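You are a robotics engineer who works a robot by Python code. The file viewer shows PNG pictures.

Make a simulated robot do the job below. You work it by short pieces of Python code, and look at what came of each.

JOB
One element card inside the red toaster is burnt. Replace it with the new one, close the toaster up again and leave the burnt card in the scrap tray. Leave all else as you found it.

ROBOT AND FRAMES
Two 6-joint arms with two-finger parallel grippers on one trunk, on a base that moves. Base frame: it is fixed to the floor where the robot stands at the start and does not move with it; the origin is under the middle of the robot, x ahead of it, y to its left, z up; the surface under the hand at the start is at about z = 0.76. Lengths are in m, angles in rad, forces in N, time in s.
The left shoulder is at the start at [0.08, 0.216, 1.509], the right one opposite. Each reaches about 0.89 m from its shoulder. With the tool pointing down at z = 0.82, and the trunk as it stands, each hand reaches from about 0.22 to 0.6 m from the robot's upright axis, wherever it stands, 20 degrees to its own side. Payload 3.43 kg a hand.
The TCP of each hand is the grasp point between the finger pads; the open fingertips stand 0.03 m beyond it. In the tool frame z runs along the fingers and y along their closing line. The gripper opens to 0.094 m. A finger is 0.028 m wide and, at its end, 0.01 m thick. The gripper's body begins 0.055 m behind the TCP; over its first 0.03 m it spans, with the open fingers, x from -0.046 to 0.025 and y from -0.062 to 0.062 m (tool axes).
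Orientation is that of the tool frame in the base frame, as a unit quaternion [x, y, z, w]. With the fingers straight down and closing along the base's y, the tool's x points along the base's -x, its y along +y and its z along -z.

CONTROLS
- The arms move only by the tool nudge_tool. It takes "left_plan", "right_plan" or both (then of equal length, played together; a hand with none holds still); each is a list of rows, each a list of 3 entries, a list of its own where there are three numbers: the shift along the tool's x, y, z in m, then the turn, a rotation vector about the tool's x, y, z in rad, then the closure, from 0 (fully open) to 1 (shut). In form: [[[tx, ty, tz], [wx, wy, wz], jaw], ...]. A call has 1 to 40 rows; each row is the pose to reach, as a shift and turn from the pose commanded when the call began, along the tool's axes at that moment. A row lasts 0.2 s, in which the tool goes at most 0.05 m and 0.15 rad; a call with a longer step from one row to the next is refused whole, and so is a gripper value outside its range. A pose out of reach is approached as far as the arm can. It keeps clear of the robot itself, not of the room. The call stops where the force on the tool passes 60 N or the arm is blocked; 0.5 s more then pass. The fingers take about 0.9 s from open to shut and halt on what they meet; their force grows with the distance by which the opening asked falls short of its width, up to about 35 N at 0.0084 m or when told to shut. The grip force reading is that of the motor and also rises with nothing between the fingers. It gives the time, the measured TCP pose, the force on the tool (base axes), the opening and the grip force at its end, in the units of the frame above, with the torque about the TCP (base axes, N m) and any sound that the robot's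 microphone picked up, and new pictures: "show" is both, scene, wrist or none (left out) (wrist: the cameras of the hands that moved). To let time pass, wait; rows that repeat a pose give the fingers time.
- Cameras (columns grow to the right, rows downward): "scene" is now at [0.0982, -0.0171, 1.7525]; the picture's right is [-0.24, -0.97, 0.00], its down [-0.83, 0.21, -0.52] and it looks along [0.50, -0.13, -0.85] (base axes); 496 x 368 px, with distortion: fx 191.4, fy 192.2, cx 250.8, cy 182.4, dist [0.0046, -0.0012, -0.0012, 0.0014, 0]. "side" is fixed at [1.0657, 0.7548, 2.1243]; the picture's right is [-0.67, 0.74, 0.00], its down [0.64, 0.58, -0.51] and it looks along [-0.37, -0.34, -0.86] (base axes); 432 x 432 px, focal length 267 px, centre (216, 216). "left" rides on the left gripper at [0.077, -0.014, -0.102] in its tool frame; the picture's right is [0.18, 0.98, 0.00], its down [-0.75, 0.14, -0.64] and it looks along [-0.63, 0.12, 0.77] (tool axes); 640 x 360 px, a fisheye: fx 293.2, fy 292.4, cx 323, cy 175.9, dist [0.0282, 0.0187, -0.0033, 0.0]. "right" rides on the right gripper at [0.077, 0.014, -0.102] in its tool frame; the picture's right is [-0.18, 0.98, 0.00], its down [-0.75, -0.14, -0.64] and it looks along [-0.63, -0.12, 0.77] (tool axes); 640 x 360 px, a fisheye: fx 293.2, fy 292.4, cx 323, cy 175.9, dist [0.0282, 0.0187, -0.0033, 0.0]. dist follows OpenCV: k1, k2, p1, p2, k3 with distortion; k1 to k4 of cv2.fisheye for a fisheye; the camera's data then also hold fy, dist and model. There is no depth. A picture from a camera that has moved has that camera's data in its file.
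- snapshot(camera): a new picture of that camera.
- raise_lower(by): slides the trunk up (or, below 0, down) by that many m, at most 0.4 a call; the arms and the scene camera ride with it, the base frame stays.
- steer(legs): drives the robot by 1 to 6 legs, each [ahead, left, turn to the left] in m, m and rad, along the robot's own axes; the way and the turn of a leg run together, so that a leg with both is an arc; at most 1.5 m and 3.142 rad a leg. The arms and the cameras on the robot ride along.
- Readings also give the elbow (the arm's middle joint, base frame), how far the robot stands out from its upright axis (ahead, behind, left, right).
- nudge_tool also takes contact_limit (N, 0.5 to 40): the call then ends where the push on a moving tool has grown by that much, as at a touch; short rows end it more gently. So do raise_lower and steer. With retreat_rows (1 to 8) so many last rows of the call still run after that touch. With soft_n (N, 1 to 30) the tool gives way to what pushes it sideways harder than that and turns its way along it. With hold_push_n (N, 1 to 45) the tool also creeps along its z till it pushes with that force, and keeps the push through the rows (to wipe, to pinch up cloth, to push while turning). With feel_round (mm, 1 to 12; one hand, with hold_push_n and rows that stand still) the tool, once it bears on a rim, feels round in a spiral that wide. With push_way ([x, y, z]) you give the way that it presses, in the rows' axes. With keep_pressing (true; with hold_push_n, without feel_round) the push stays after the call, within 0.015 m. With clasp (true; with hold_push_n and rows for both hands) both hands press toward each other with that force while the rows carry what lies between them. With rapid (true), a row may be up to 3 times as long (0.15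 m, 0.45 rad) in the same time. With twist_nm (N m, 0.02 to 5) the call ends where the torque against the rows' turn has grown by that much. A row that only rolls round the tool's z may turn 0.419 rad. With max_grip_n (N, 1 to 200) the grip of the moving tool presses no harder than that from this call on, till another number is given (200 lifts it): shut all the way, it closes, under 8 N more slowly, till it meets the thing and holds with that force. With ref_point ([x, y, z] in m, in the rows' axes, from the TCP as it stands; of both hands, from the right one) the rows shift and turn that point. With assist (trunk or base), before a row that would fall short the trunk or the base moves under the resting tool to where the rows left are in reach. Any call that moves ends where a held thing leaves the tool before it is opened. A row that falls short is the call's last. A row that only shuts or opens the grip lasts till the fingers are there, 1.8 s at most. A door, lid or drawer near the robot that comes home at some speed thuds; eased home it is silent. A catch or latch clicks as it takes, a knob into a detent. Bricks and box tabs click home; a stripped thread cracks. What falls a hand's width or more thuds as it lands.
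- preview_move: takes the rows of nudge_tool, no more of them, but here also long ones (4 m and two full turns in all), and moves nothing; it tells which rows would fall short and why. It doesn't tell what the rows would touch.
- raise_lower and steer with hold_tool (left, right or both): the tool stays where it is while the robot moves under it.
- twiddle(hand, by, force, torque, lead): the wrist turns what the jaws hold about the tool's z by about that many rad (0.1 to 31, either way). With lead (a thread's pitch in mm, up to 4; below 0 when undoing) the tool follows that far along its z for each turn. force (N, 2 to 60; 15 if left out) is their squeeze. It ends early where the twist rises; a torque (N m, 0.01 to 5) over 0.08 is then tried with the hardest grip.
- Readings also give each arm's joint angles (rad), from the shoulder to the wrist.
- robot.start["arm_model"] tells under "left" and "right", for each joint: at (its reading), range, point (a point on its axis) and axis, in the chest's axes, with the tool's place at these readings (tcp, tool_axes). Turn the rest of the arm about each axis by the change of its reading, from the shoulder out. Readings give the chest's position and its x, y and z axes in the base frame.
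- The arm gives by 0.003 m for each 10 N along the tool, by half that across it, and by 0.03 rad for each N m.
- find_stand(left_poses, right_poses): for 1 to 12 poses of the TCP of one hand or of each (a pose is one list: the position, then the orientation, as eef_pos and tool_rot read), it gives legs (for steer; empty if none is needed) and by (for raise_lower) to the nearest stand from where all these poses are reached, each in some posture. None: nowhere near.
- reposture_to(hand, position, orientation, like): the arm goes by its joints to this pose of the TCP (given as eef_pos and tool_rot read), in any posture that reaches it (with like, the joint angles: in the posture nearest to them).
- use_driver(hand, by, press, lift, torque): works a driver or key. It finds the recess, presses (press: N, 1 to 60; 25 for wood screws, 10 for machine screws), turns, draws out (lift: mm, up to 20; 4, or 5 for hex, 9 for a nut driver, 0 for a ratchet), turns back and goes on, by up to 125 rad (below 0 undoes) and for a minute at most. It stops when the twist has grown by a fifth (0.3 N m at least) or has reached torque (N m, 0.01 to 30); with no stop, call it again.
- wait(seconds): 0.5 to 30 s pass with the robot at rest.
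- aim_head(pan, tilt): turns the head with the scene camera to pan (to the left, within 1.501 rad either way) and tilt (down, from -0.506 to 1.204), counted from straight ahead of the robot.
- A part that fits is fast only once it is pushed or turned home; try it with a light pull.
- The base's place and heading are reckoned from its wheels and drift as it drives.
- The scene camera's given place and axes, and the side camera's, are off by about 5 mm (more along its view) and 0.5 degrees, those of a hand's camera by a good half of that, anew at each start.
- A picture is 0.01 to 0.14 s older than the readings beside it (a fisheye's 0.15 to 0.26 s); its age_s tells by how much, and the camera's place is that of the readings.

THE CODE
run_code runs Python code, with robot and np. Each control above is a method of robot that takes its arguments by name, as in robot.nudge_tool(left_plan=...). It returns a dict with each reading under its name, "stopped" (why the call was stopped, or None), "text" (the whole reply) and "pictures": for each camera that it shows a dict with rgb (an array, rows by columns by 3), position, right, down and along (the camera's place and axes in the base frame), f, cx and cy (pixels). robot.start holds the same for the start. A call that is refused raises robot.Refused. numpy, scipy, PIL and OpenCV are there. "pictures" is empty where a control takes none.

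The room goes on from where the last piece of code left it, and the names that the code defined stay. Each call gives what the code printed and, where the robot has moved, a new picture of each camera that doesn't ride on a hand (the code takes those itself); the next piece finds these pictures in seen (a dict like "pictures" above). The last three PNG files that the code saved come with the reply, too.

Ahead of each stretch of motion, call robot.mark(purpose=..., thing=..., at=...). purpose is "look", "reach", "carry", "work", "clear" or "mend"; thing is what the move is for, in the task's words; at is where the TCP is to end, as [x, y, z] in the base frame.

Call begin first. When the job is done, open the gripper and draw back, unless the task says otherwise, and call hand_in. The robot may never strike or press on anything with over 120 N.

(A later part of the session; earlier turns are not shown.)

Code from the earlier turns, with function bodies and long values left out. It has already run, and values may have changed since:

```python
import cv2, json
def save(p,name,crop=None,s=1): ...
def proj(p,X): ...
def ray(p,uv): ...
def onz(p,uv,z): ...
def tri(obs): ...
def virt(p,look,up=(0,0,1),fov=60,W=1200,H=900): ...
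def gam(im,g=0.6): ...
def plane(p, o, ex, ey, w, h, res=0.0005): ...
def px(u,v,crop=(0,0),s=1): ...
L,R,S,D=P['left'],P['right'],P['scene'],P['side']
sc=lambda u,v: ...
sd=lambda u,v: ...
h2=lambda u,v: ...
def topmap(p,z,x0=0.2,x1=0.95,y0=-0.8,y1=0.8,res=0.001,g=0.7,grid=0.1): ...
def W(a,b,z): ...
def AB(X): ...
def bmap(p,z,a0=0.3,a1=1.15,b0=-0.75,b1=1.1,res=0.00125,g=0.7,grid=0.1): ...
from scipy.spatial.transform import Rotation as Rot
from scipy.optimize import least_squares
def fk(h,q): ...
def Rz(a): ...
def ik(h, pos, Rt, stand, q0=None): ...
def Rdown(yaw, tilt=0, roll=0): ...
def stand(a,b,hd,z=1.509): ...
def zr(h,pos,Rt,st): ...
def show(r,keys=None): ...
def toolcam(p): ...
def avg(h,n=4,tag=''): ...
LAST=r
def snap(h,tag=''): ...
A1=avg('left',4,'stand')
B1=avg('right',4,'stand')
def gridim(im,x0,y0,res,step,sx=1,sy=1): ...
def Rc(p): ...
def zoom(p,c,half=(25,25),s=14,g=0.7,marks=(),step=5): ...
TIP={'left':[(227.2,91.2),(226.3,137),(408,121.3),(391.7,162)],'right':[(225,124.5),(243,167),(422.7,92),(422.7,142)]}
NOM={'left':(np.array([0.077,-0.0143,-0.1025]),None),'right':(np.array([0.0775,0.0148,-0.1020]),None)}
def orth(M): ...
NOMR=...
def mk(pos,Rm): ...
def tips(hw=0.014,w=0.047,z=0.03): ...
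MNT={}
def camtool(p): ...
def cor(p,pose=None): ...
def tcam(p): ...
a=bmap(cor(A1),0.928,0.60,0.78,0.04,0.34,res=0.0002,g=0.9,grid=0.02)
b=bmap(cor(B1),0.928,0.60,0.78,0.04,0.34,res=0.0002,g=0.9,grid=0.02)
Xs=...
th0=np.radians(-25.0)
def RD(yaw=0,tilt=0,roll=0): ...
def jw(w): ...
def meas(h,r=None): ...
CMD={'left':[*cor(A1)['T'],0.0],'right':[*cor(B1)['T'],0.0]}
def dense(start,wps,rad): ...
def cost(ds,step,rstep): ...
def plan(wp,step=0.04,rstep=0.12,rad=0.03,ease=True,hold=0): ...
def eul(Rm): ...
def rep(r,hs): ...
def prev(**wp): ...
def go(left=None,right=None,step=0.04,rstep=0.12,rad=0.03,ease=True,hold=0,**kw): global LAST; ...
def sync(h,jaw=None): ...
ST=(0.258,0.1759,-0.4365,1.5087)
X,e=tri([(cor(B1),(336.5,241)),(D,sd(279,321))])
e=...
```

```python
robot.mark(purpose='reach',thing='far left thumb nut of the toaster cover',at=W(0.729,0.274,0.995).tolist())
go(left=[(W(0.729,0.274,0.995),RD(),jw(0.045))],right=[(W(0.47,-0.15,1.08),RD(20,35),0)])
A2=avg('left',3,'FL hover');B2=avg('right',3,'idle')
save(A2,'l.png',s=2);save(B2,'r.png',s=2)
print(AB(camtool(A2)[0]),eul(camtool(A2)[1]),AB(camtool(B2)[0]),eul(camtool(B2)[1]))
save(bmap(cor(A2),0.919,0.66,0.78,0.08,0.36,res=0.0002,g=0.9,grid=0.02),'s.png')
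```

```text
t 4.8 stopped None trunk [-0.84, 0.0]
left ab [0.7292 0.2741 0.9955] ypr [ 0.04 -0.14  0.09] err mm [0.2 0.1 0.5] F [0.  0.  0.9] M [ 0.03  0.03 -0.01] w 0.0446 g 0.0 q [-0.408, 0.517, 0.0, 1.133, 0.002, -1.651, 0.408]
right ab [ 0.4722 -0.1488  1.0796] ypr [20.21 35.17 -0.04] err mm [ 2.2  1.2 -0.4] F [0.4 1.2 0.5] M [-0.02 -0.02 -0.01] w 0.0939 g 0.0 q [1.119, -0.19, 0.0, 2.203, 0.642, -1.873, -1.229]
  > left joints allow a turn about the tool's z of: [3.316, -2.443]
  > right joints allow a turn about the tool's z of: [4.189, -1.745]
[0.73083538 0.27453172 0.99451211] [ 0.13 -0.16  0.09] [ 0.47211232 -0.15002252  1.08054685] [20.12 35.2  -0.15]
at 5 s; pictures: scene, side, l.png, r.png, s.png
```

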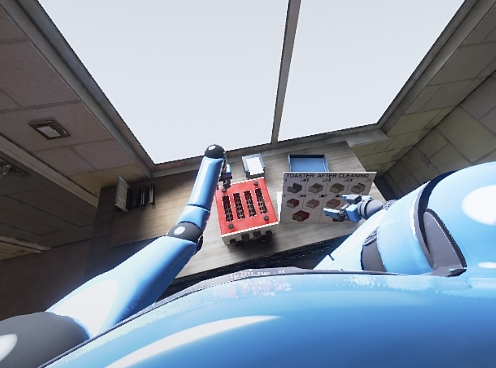

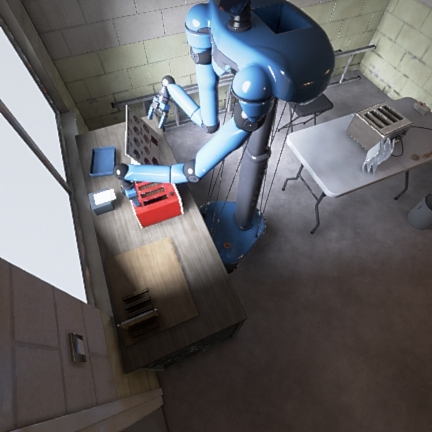

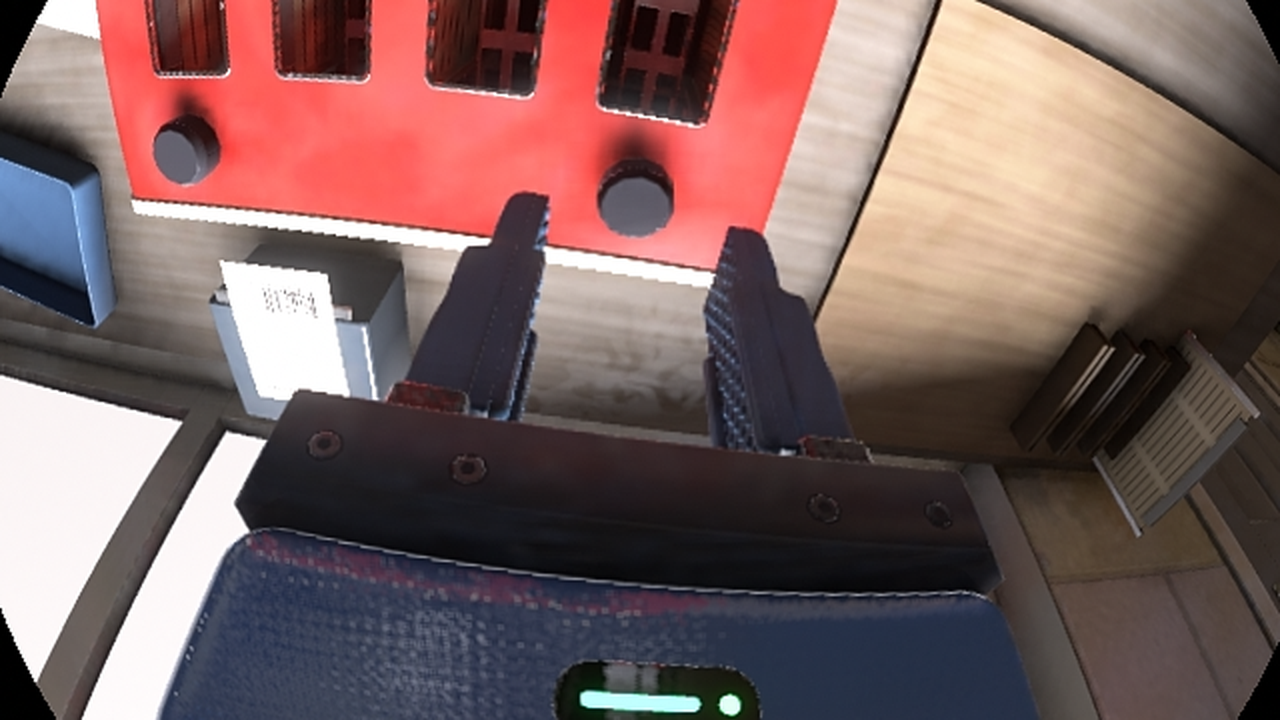

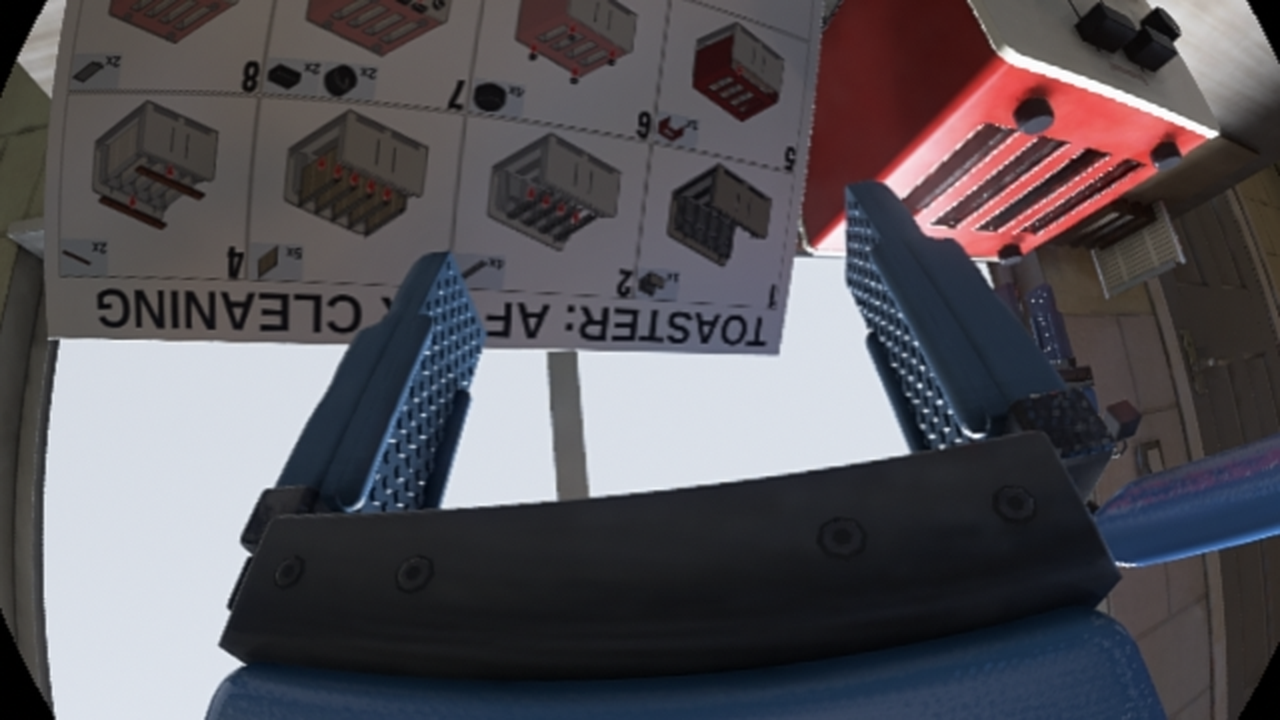

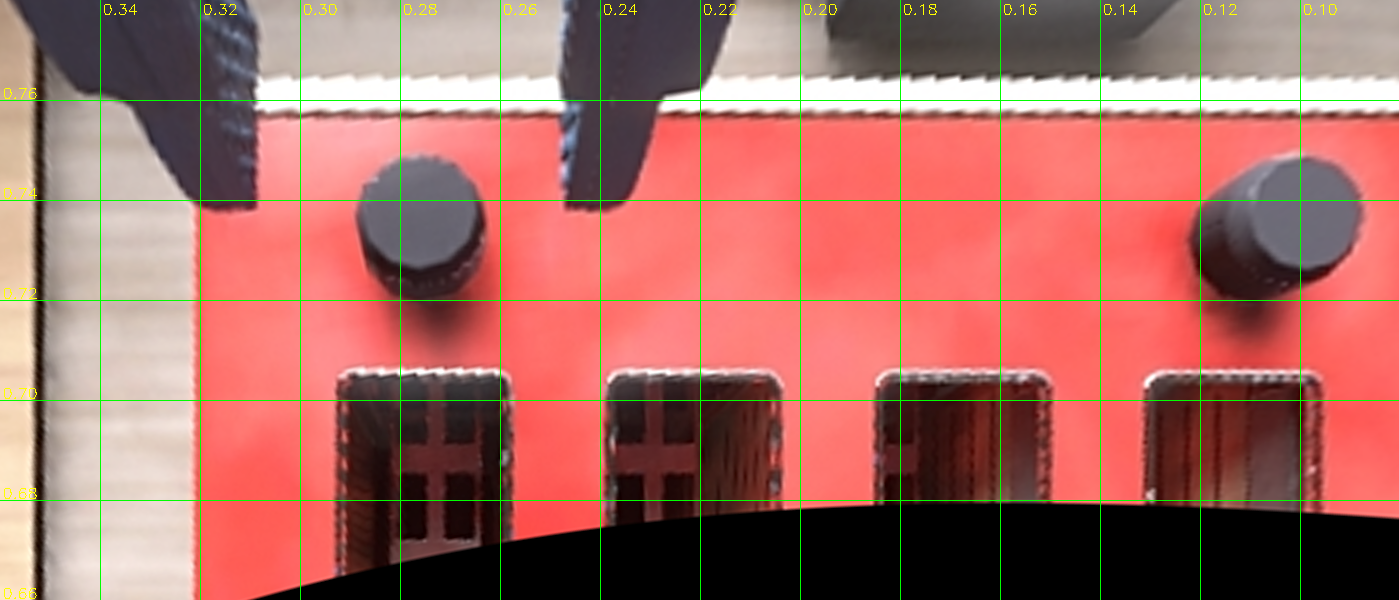

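```python
OBS=[]  # (picture, name, uv, sigma)
def addobs(p,name,uv,sig=0.5): OBS.append((p,name,np.array(uv,float),sig))
def Wold(a,b,z): t=np.radians(-24.3);return np.array([a*np.cos(t)-b*np.sin(t),a*np.sin(t)+b*np.cos(t),z])
cA1,cB1,cA2=cor(A1),cor(B1),cor(A2)
def o_old(p,c,name,u,v): addobs(p,name,proj(c,Wold(0.78-v*0.0002,0.34-u*0.0002,0.928))[0])
def o_map(p,name,u,v,z,a1,b1,res,sig=0.5): addobs(p,name,proj(cor(p),W(a1-v*res,b1-u*res,z))[0],sig)
for n,u,v in[('FR',1219,229),('s1f',358,378),('s2f',617,381),('s3f',878,384),('s4f',1139,387)]: o_old(A1,cA1,n,u,v)
for n,u,v in[('FL',335,222),('s1f',430,400),('s2f',690,402),('s3f',947,406)]: o_old(B1,cB1,n,u,v)
for n,u,v in[('FL',420,213),('FR',1305,212),('s1f',424,370),('s2f',695,370),('s3f',964,370),('s4f',1233,370)]: o_map(A2,n,u,v,0.919,0.78,0.36,0.0002)
save(np.hstack([zoom(B2,(517,58),(15,15),16),zoom(B2,(583,78),(15,15),16),zoom(B2,(505,127),(15,15),16)]),'r.png')
save(np.hstack([zoom(A2,(318,100),(25,25),14),zoom(A2,(92,75),(25,25),14)]),'l.png')
MNT0={h:MNT[h] for h in MNT}
PTS={}
def prior(p):
    t,Rt=camtool(p);return 0.5*(t+p['tp']),orth(Rt+Rot.from_quat(p['tq']).as_matrix())
EXTRA=[] # functions of PTS dict -> residuals
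def BA(verbose=True,fixm=False):
    global MNT
    pics=[];
    for o in OBS:
        if not any(o[0] is q for q in pics): pics.append(o[0])
    names=sorted(set(o[1] for o in OBS))
    for n in names:
        if n not in PTS:
            ob=[(cor(o[0]),o[2]) for o in OBS if o[1]==n]
            PTS[n]=tri(ob)[0] if len(ob)>1 else onz(ob[0][0],ob[0][1],0.92)
    pri=[prior(p) for p in pics];pi=[[i for i,q in enumerate(pics) if q is o[0]][0] for o in OBS];ni=[names.index(o[1]) for o in OBS]
    hs=['left','right']
    def unpack(x):
        M={h:(NOM[h][0]+x[7*k:7*k+3],Rot.from_rotvec(x[7*k+3:7*k+6]).as_matrix()@NOMR[h]) for k,h in enumerate(hs)}
        o=14;Ps=[(pri[i][0]+x[o+6*i:o+6*i+3],Rot.from_rotvec(x[o+6*i+3:o+6*i+6]).as_matrix()@pri[i][1]) for i in range(len(pics))]
        X=x[14+6*len(pics):].reshape(-1,3);return M,Ps,X
    groups=[[k for k in range(len(OBS)) if pi[k]==i] for i in range(len(pics))]
    def f(x):
        M,Ps,X=unpack(x);res=np.zeros((len(OBS),2))
        for i,g in enumerate(groups):
            h=pics[i]['h'];t,Rt=Ps[i];c=mk(t+Rt@M[h][0],Rt@M[h][1])
            res[g]=(proj(c,X[[ni[k] for k in g]])-np.array([OBS[k][2] for k in g]))/np.array([OBS[k][3] for k in g])[:,None]
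        out=[res.ravel()]
        for k,h in enumerate(hs):
            out+=[(proj(mk(*M[h]),tips(0.014+x[7*k+6]))-np.array(TIP[h])).ravel()/0.7,x[7*k+3:7*k+6]/0.005,[x[7*k+6]/0.001]]
        out.append((x[14:14+6*len(pics)].reshape(-1,6)/np.array([0.0006]*3+[0.001]*3)).ravel())
        Pd=dict(zip(names,X))
        for e in EXTRA: out.append(np.atleast_1d(e(Pd)))
        out.append((X-X0).ravel()/0.2)
        return np.concatenate(out)
    X0=np.array([PTS[n] for n in names])
    x0=np.zeros(14+6*len(pics))
    for k,h in enumerate(hs): x0[7*k:7*k+3]=MNT[h][0]-NOM[h][0]
    s=least_squares(f,np.r_[x0,X0.ravel()],x_scale=0.001,loss='soft_l1',f_scale=2.0)
    M,Ps,X=unpack(s.x);MNT=M
    cov=np.linalg.inv(s.jac.T@s.jac);sd_=np.sqrt(np.diag(cov))[14+6*len(pics):].reshape(-1,3)
    for p,q in zip(pics,Ps): p['pose']=q
    for n,x in zip(names,X): PTS[n]=x
    r_=s.fun[:2*len(OBS)].reshape(-1,2)
    if verbose:
        print('mount',np.round(s.x[:14]*1000,1),'rms',np.round(np.sqrt((r_**2).mean()),2))
        for n,x,e in zip(names,X,sd_):
            if verbose is True or any(n.startswith(v) for v in verbose): print(n,np.round(AB(x),4),np.round(e*1000,1))
        for o,e in zip(OBS,r_):
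            if np.abs(e).max()>2.5: print('  big',o[0]['tag'],o[1],np.round(e*o[3],1))
EXTRA.append(lambda P:[(P['FL'][2]-P['FR'][2])/0.0003]+[(P['s%df'%i][2]-P['s1f'][2])/0.0002 for i in(2,3,4)])
BA()
```

```text
mount [ 0.4  3.6  0.3 -1.6  0.3 -3.2 -0.2 -5.5 -2.4 12.6  2.5 -2.8 -0.2 -0.4] rms 0.22
FL [0.7296 0.2748 0.9338] [1.1 0.6 1.7]
FR [0.7299 0.1127 0.9338] [0.9 1.9 1.7]
s1f [0.7056 0.275  0.9179] [0.8 0.6 1.3]
s2f [0.7057 0.2206 0.9178] [0.8 0.7 1.3]
s3f [0.7056 0.1665 0.9179] [0.8 0.8 1.3]
s4f [0.7057 0.1125 0.9179] [0.9 1.2 1.3]
at 5 s; pictures: r.png, l.png
```

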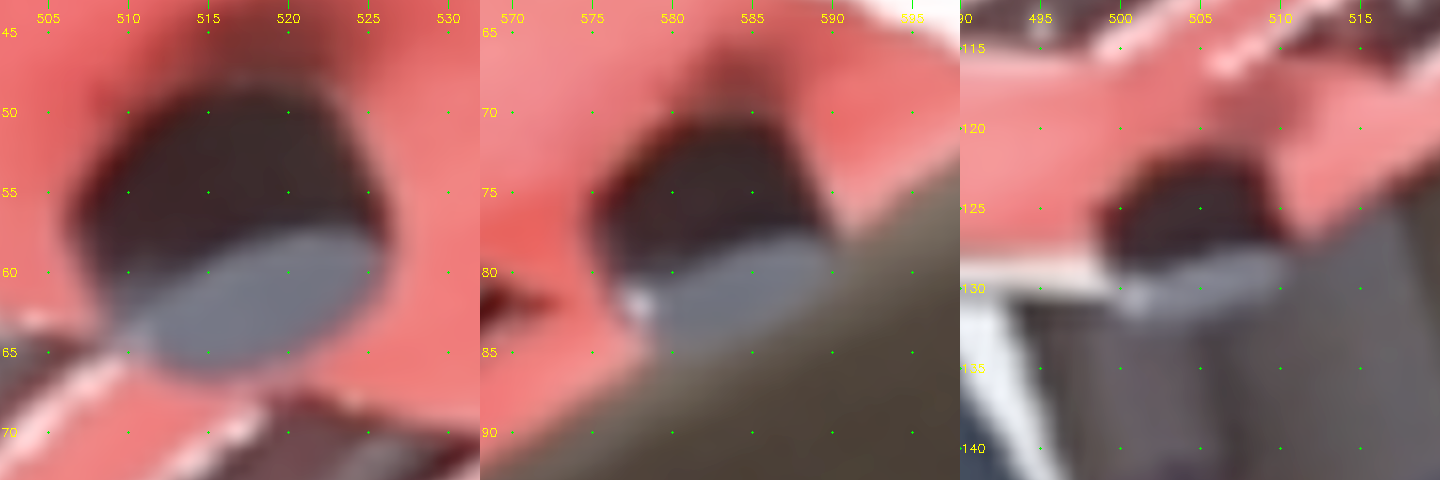

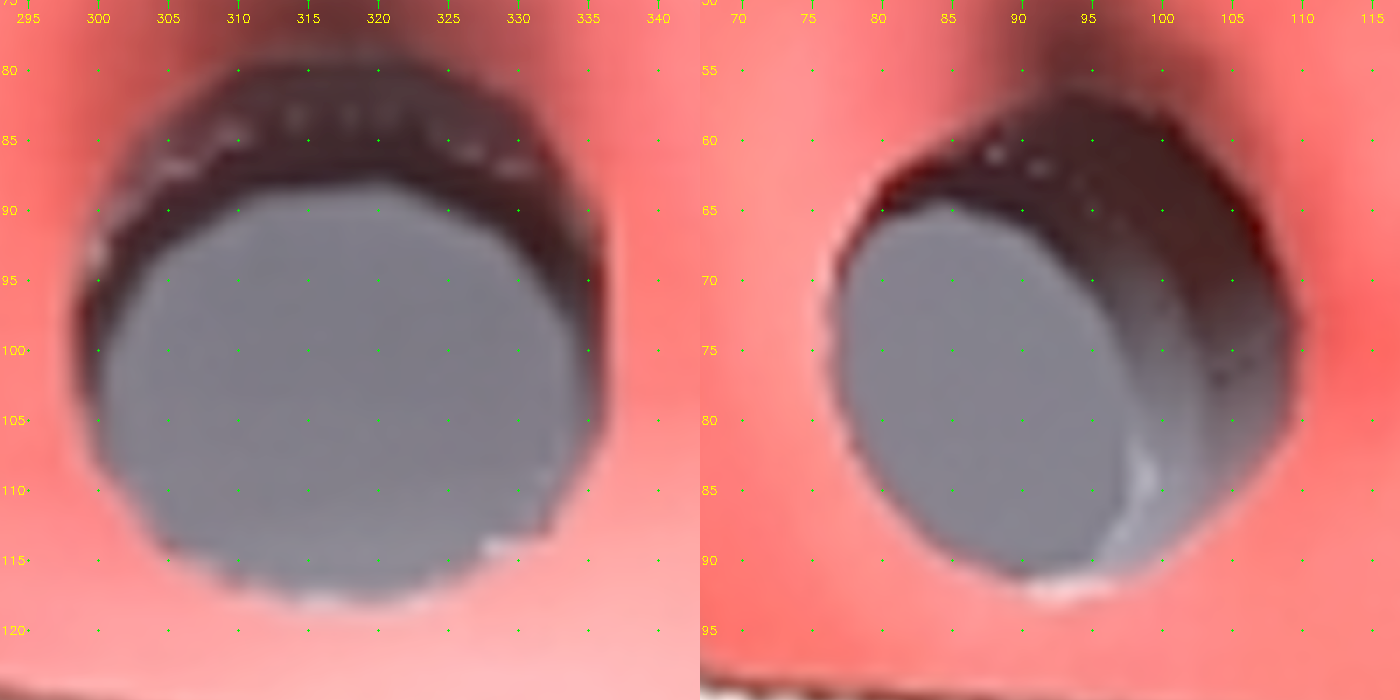

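```python
addobs(B2,'NR',(518.3,61.7));addobs(B2,'NL',(583.7,81.2));addobs(B2,'FL',(505.3,129.6))
EXTRA.append(lambda P:[(P['NL'][2]-P['FR'][2])/0.0003,(P['NR'][2]-P['FR'][2])/0.0003])
BA()
t,Rt=A2['pose'];print('pose',AB(t),eul(Rt),'FL in tool',Rt.T@(PTS['FL']-t))
c=tcam(A2)
for z in(0.0605,0.0615,0.0625):print(onz(c,(317.3,102.9),z))
```

```text
mount [ 0.5  3.7  0.1 -0.9  0.5 -2.7 -0.2 -5.8 -3.  12.3 -1.  -0.5 -2.1 -0.4] rms 0.28
FL [0.7291 0.2747 0.9349] [1.  0.6 1.6]
FR [0.7292 0.1134 0.9349] [0.9 1.8 1.6]
NL [0.5449 0.275  0.9349] [3.1 2.7 1.6]
NR [0.5441 0.1125 0.9349] [2.4 1.6 1.6]
s1f [0.7053 0.275  0.9186] [0.8 0.6 1.2]
s2f [0.7053 0.2207 0.9186] [0.8 0.6 1.2]
s3f [0.7053 0.1667 0.9186] [0.8 0.8 1.2]
s4f [0.7053 0.1128 0.9186] [0.9 1.2 1.2]
pose [0.7292918  0.27404579 0.99505774] [ 0.08 -0.15  0.08] FL in tool [7.40969253e-05 5.45944349e-04 6.01870523e-02]
[5.11790751e-06 6.78640941e-04 6.05000000e-02]
[-0.00047062  0.00074785  0.0615    ]
[-0.00094635  0.00081705  0.0625    ]
at 5 s; pictures: none, as the robot has not moved
```

```python
robot.mark(purpose='reach',thing='far left thumb nut of the toaster cover',at=W(0.7288,0.2747,0.952).tolist())
go(left=[(W(0.7288,0.2746,0.952),RD(-0.05,0.12,-0.08),jw(0.032))],step=0.02,hold=1)
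A3=avg('left',3,'FL down');B3=avg('right',2,'FL down')
c=tcam(A3)
def toolmap(p,z,half=0.03,res=0.00007,g=0.6):
    return gridim(gam(plane(tcam(p),(-half,half,z),(0,-1,0),(1,0,0),2*half,2*half,res),g),0,0,res,0.005) if False else _tm(p,z,half,res,g)
def _tm(p,z,half,res,g):
    im=gam(plane(tcam(p),(-half,half,z),(0,-1,0),(1,0,0),2*half,2*half,res),g).copy();n=im.shape[0]
    for k in range(-20,21):
        x=k*0.005;i=int(round((x+half)/res))
        if 0<=i<n:
            col=(255,255,0) if k==0 else (0,200,0)
            cv2.line(im,(i,0),(i,n),col,1);cv2.line(im,(0,i),(n,i),col,1)
            cv2.putText(im,'y%d'%(-k*5),(i+2,12),0,0.4,(255,255,255),1);cv2.putText(im,'x%d'%(k*5),(2,i-2),0,0.4,(255,255,255),1)
    return im
save(np.hstack([toolmap(A3,0.017),toolmap(A3,0.030)]),'l.png')
save(zoom(B3,(505,130),(30,25),14),'r.png')
```

```text
t 6.2 stopped None trunk [-0.84, 0.0]
left ab [0.7285 0.2751 0.9518] ypr [-0.07  0.14 -0.09] err mm [-0.3  0.5 -0.2] F [-0.2 -0.8 -0.6] M [-0.    0.01 -0.01] w 0.0322 g 0.0 q [-0.407, 0.527, 0.0, 0.979, 0.0, -1.501, 0.408]
  > left joints allow a turn about the tool's z of: [3.316, -2.618]
at 6 s; pictures: scene, side, l.png, r.png
```

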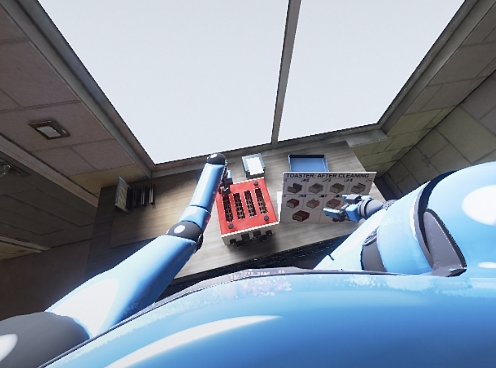

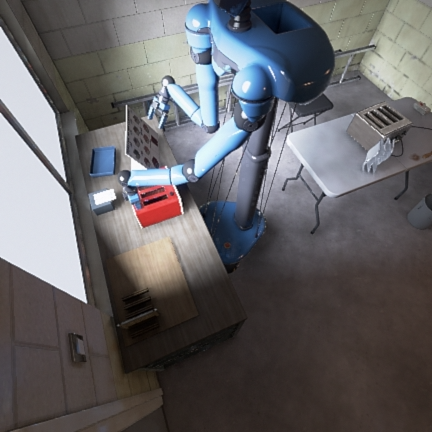

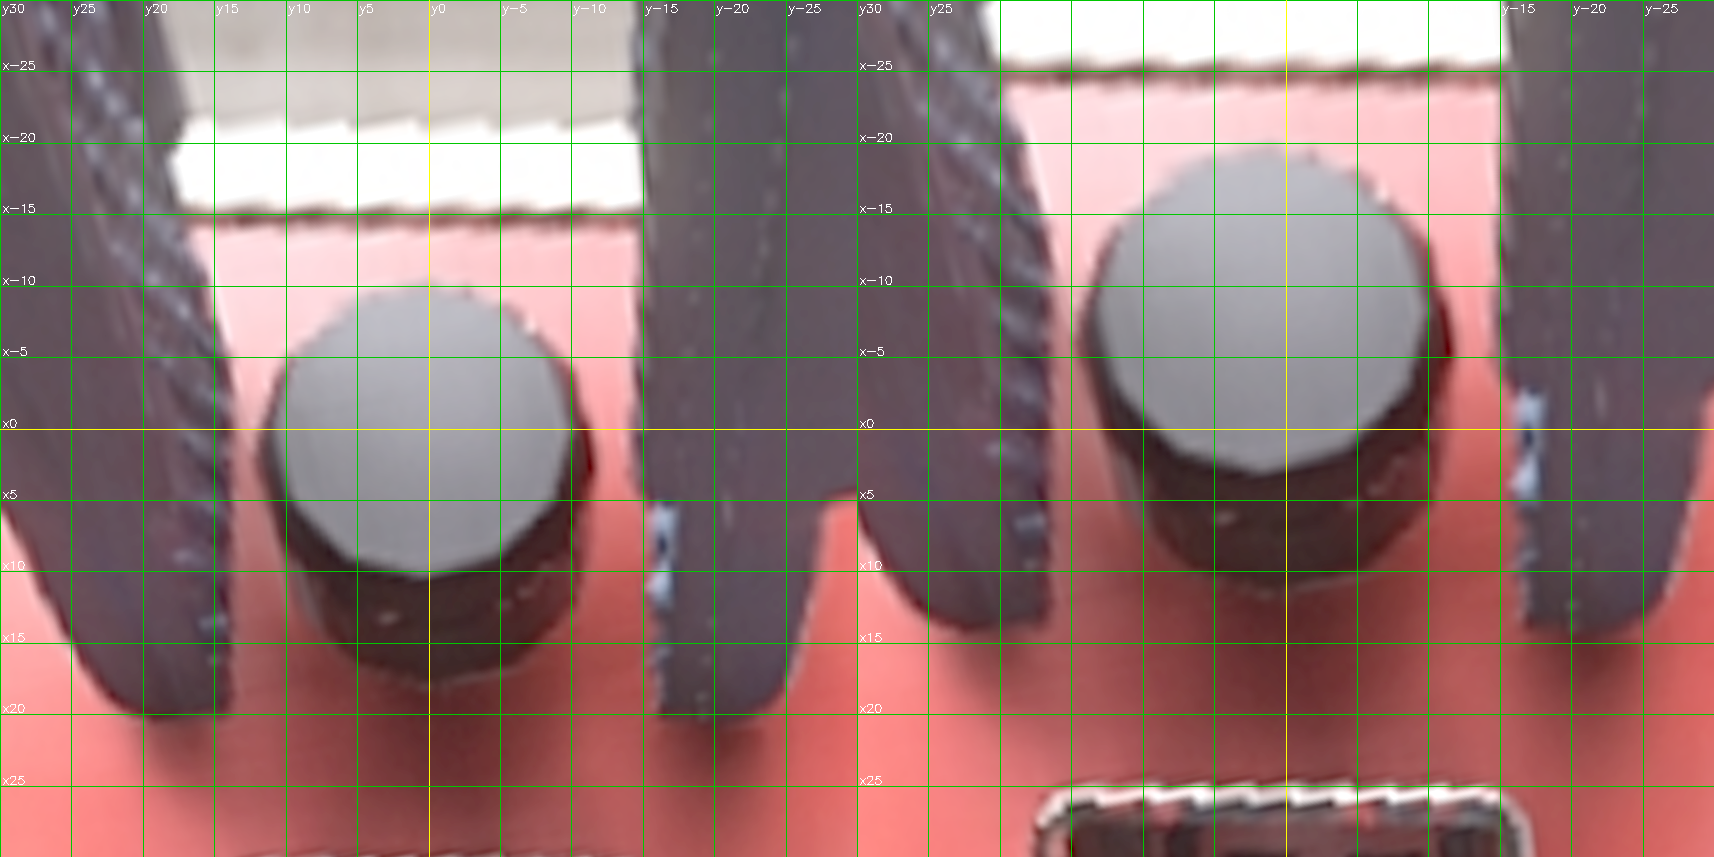

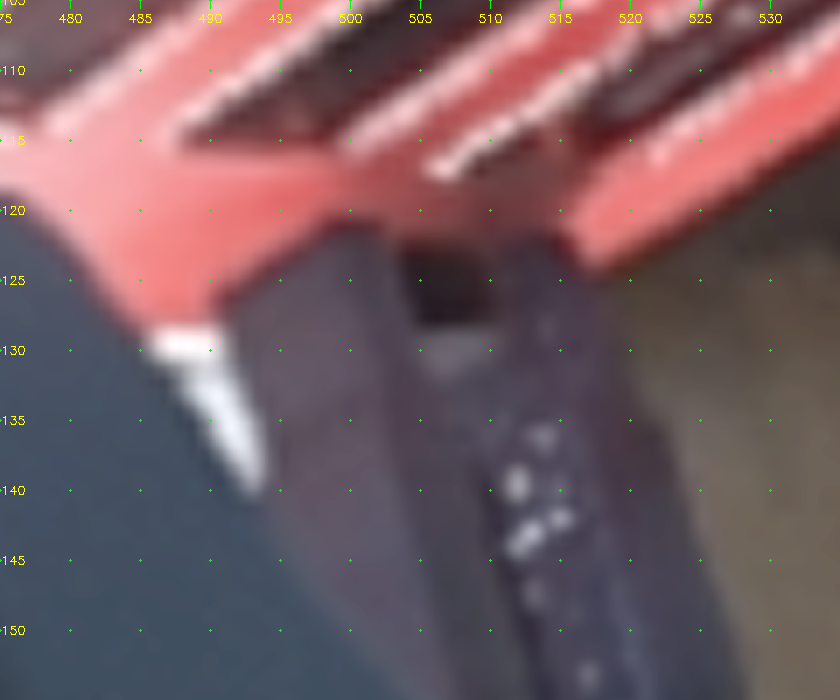

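```python
robot.mark(purpose='work',thing='far left thumb nut of the toaster cover',at=W(0.7288,0.2747,0.956).tolist())
r=robot.twiddle(hand='left',by=-25,force=15,torque=0.5,lead=-1.0);LAST=r
rep(r,['left']);print({k:v for k,v in r.items() if k not in('text','pictures') and not k.startswith(('left_','right_'))})
A4=avg('left',2,'FL undone');B4=avg('right',2,'FL undone')
save(A4,'l.png',s=2);save(zoom(B4,(520,110),(70,50),7,step=10),'r.png');save(toolmap(A4,0.017),'s.png')
```

```text
t 79.0 stopped None trunk [-0.84, 0.0]
left ab [0.7299 0.2759 0.9555] ypr [129.38   0.76  -0.42] err mm [1.1 1.3 3.5] F [-0.6  0.2  0. ] M [ 0.01  0.02 -0.01] w 0.0583 g 0.1 q [-0.412, 0.532, 0.0, 0.981, -0.014, -1.522, 2.67]
  > fingers rolled: -14.835
  > strokes: 6
{'stopped': None, 'time': 79.0, 'trunk travel left (down, up)': [-0.84, 0.0], 'robot x, y, heading': [0.2637, 0.1764, -0.44], 'stands out': [0.653, 0.399, 0.363, 0.519], 'chest position': [0.262, 0.1755, 1.5081], 'chest axes': [[0.9064, -0.4224, -0.0002], [0.4224, 0.9064, 0.0001], [0.0001, -0.0001, 1.0]], 'head pan, tilt': [-0.246, 1.025], 'fingers rolled': -14.835, 'strokes': 6}
at 79 s; pictures: scene, side, l.png, r.png, s.png
```

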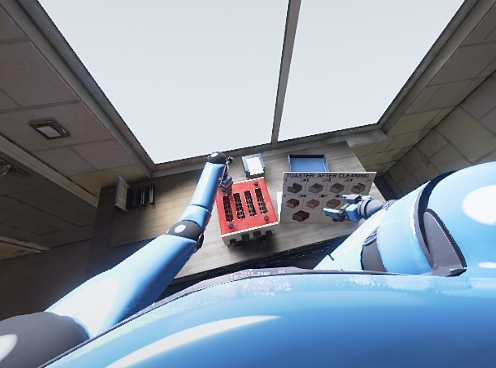

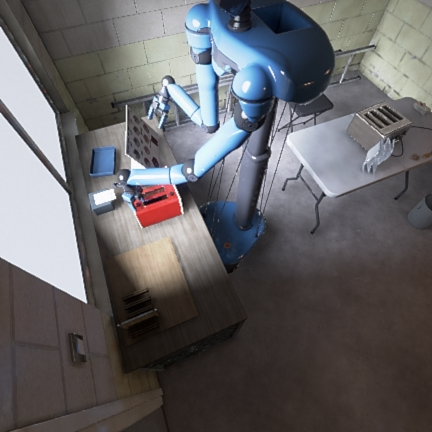

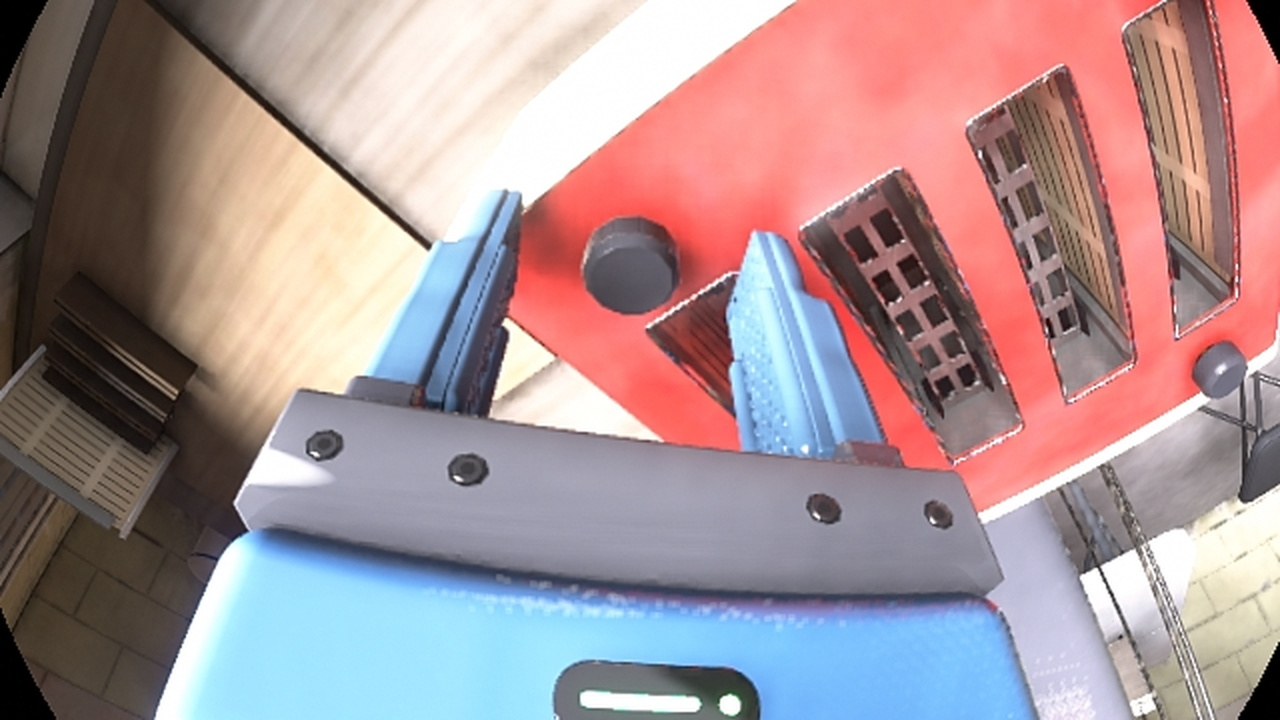

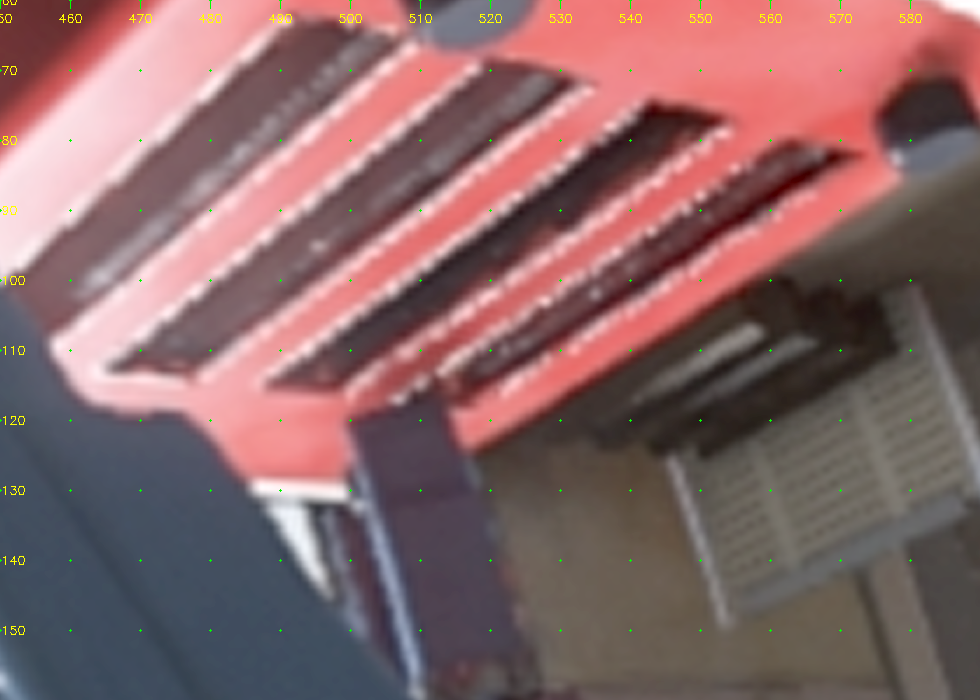

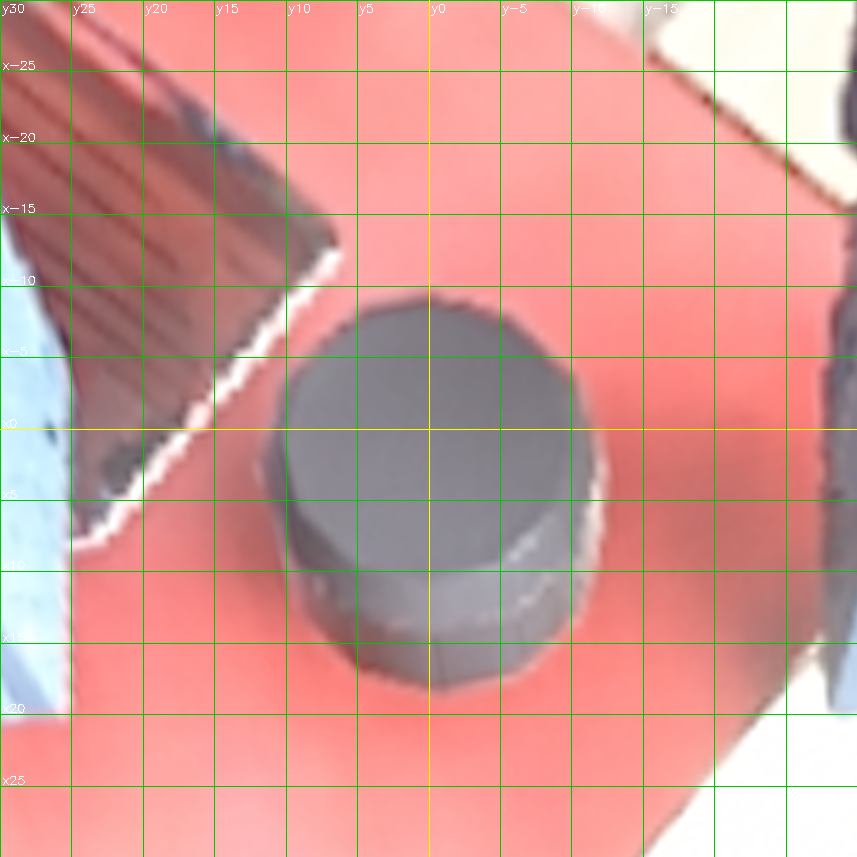

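```python
r=robot.twiddle(hand='left',by=-25,force=15,torque=0.5,lead=-1.0);LAST=r
rep(r,['left'])
A5=avg('left',2,'FL undone2');B5=avg('right',2,'FL undone2')
save(A5,'l.png',s=2);save(zoom(B5,(520,110),(70,50),7,step=10),'r.png');save(toolmap(A5,0.017),'s.png')
```

```text
t 135.6 stopped it has come off its thread and is still held trunk [-0.84, 0.0]
left ab [0.7289 0.2754 0.9635] ypr [129.86   1.01   0.2 ] err mm [ 0.1  0.8 11.5] F [-0.7  0.6  0.6] M [ 0.01 -0.    0.01] w 0.0242 g 13.3 q [-0.408, 0.536, 0.0, 1.0, -0.002, -1.553, 2.672]
  > fingers rolled: -12.566
  > strokes: 5
  > stopped: it has come off its thread and is still held
at 136 s; pictures: scene, side, l.png, r.png, s.png
```

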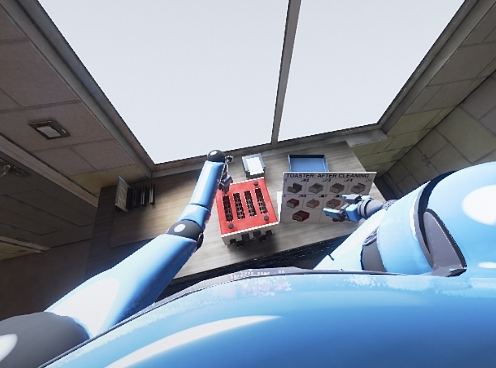

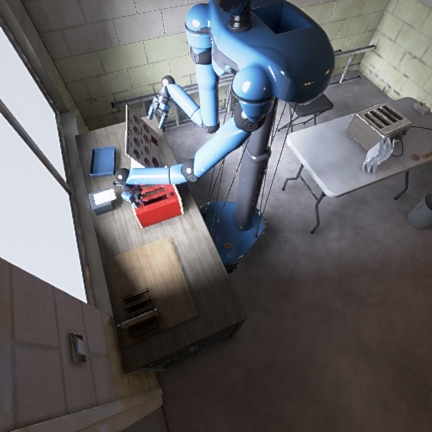

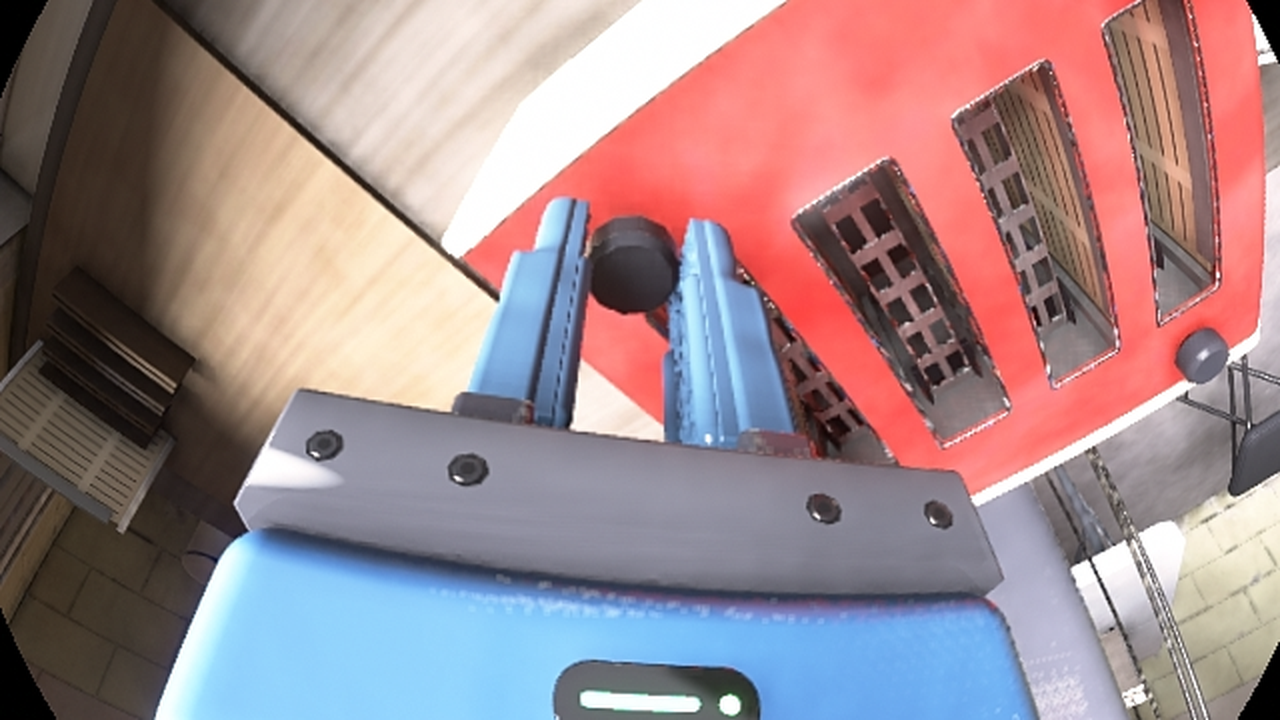

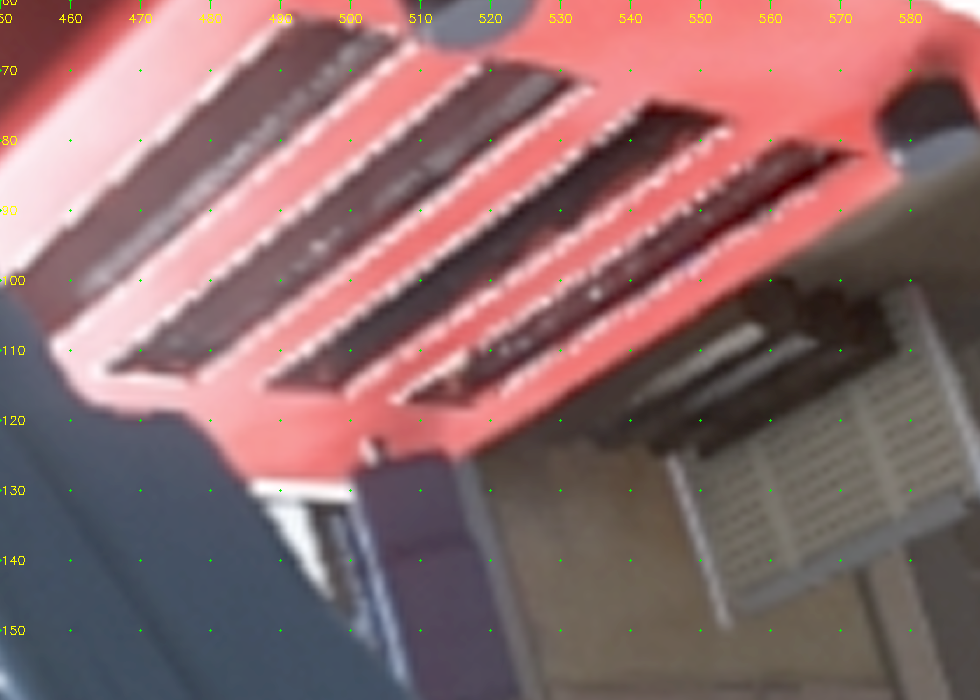

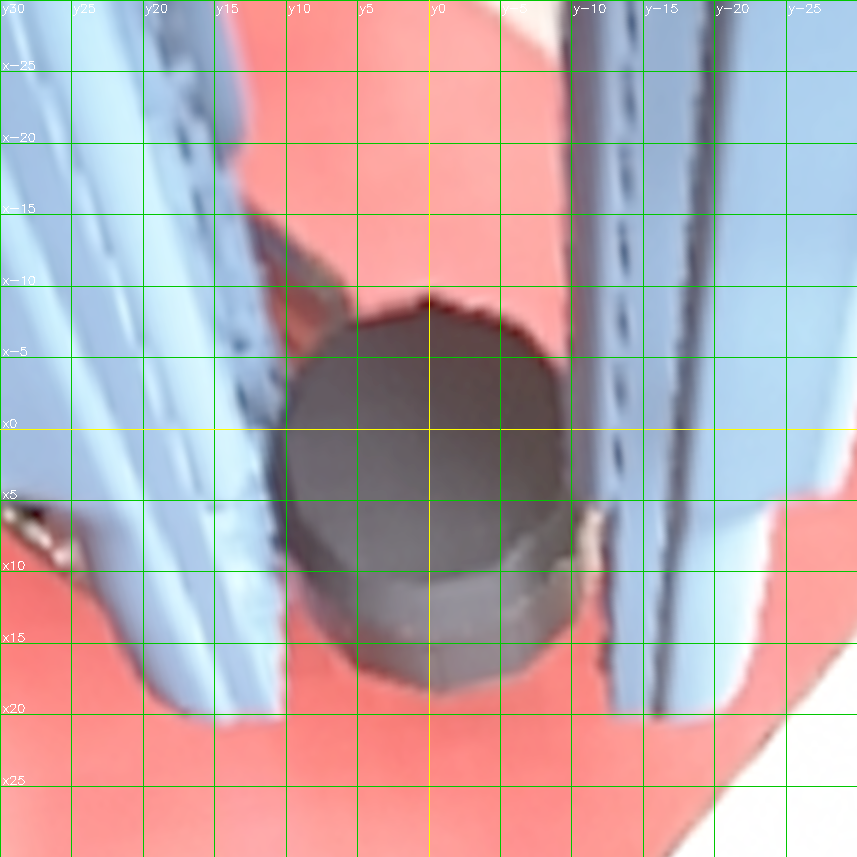

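```python
def syncp(p,jaw=None):
    h=p['h'];t,Rt=prior(p);CMD[h]=[t,Rt,CMD[h][2] if jaw is None else jaw]
syncp(A5,1.0);print(AB(CMD['left'][0]),eul(CMD['left'][1]))
PARK={'FL':(0.52,0.57),'NL':(0.52,0.52),'NR':(0.52,0.47),'FR':(0.52,0.42)}
a0,b0,z0=AB(CMD['left'][0])
robot.mark(purpose='carry',thing='thumb nut to the bench',at=W(*PARK['FL'],0.795).tolist())
go(left=[(W(a0,b0,1.0),RD(130),1.0),(W(0.60,0.48,0.99),RD(45),1.0),(W(*PARK['FL'],0.87),RD(0),1.0),(W(*PARK['FL'],0.808),RD(0),1.0)],step=0.045,rstep=0.135,rad=0.05)
A6=avg('left',2,'park FL');B6=avg('right',3,'stud FL')
save(A6,'l.png',s=2);save(zoom(B6,(505,125),(30,20),14),'r.png');save(toolmap(A6,0.017),'s.png')
```

```text
[0.72888985 0.27600709 0.96333623] [129.83   0.98   0.24]
t 140.2 stopped None trunk [-0.84, 0.0]
left ab [0.5204 0.5707 0.8073] ypr [ 0.04  0.02 -0.11] err mm [ 0.4  0.7 -0.7] F [ 1.1 -0.5 -0.4] M [-0.01  0.03  0.  ] w 0.0238 g 33.7 q [0.298, -0.106, 0.0, 1.368, 0.002, -1.262, -0.297]
  > left joints allow a turn about the tool's z of: [2.618, -3.316]
at 140 s; pictures: scene, side, l.png, r.png, s.png
```

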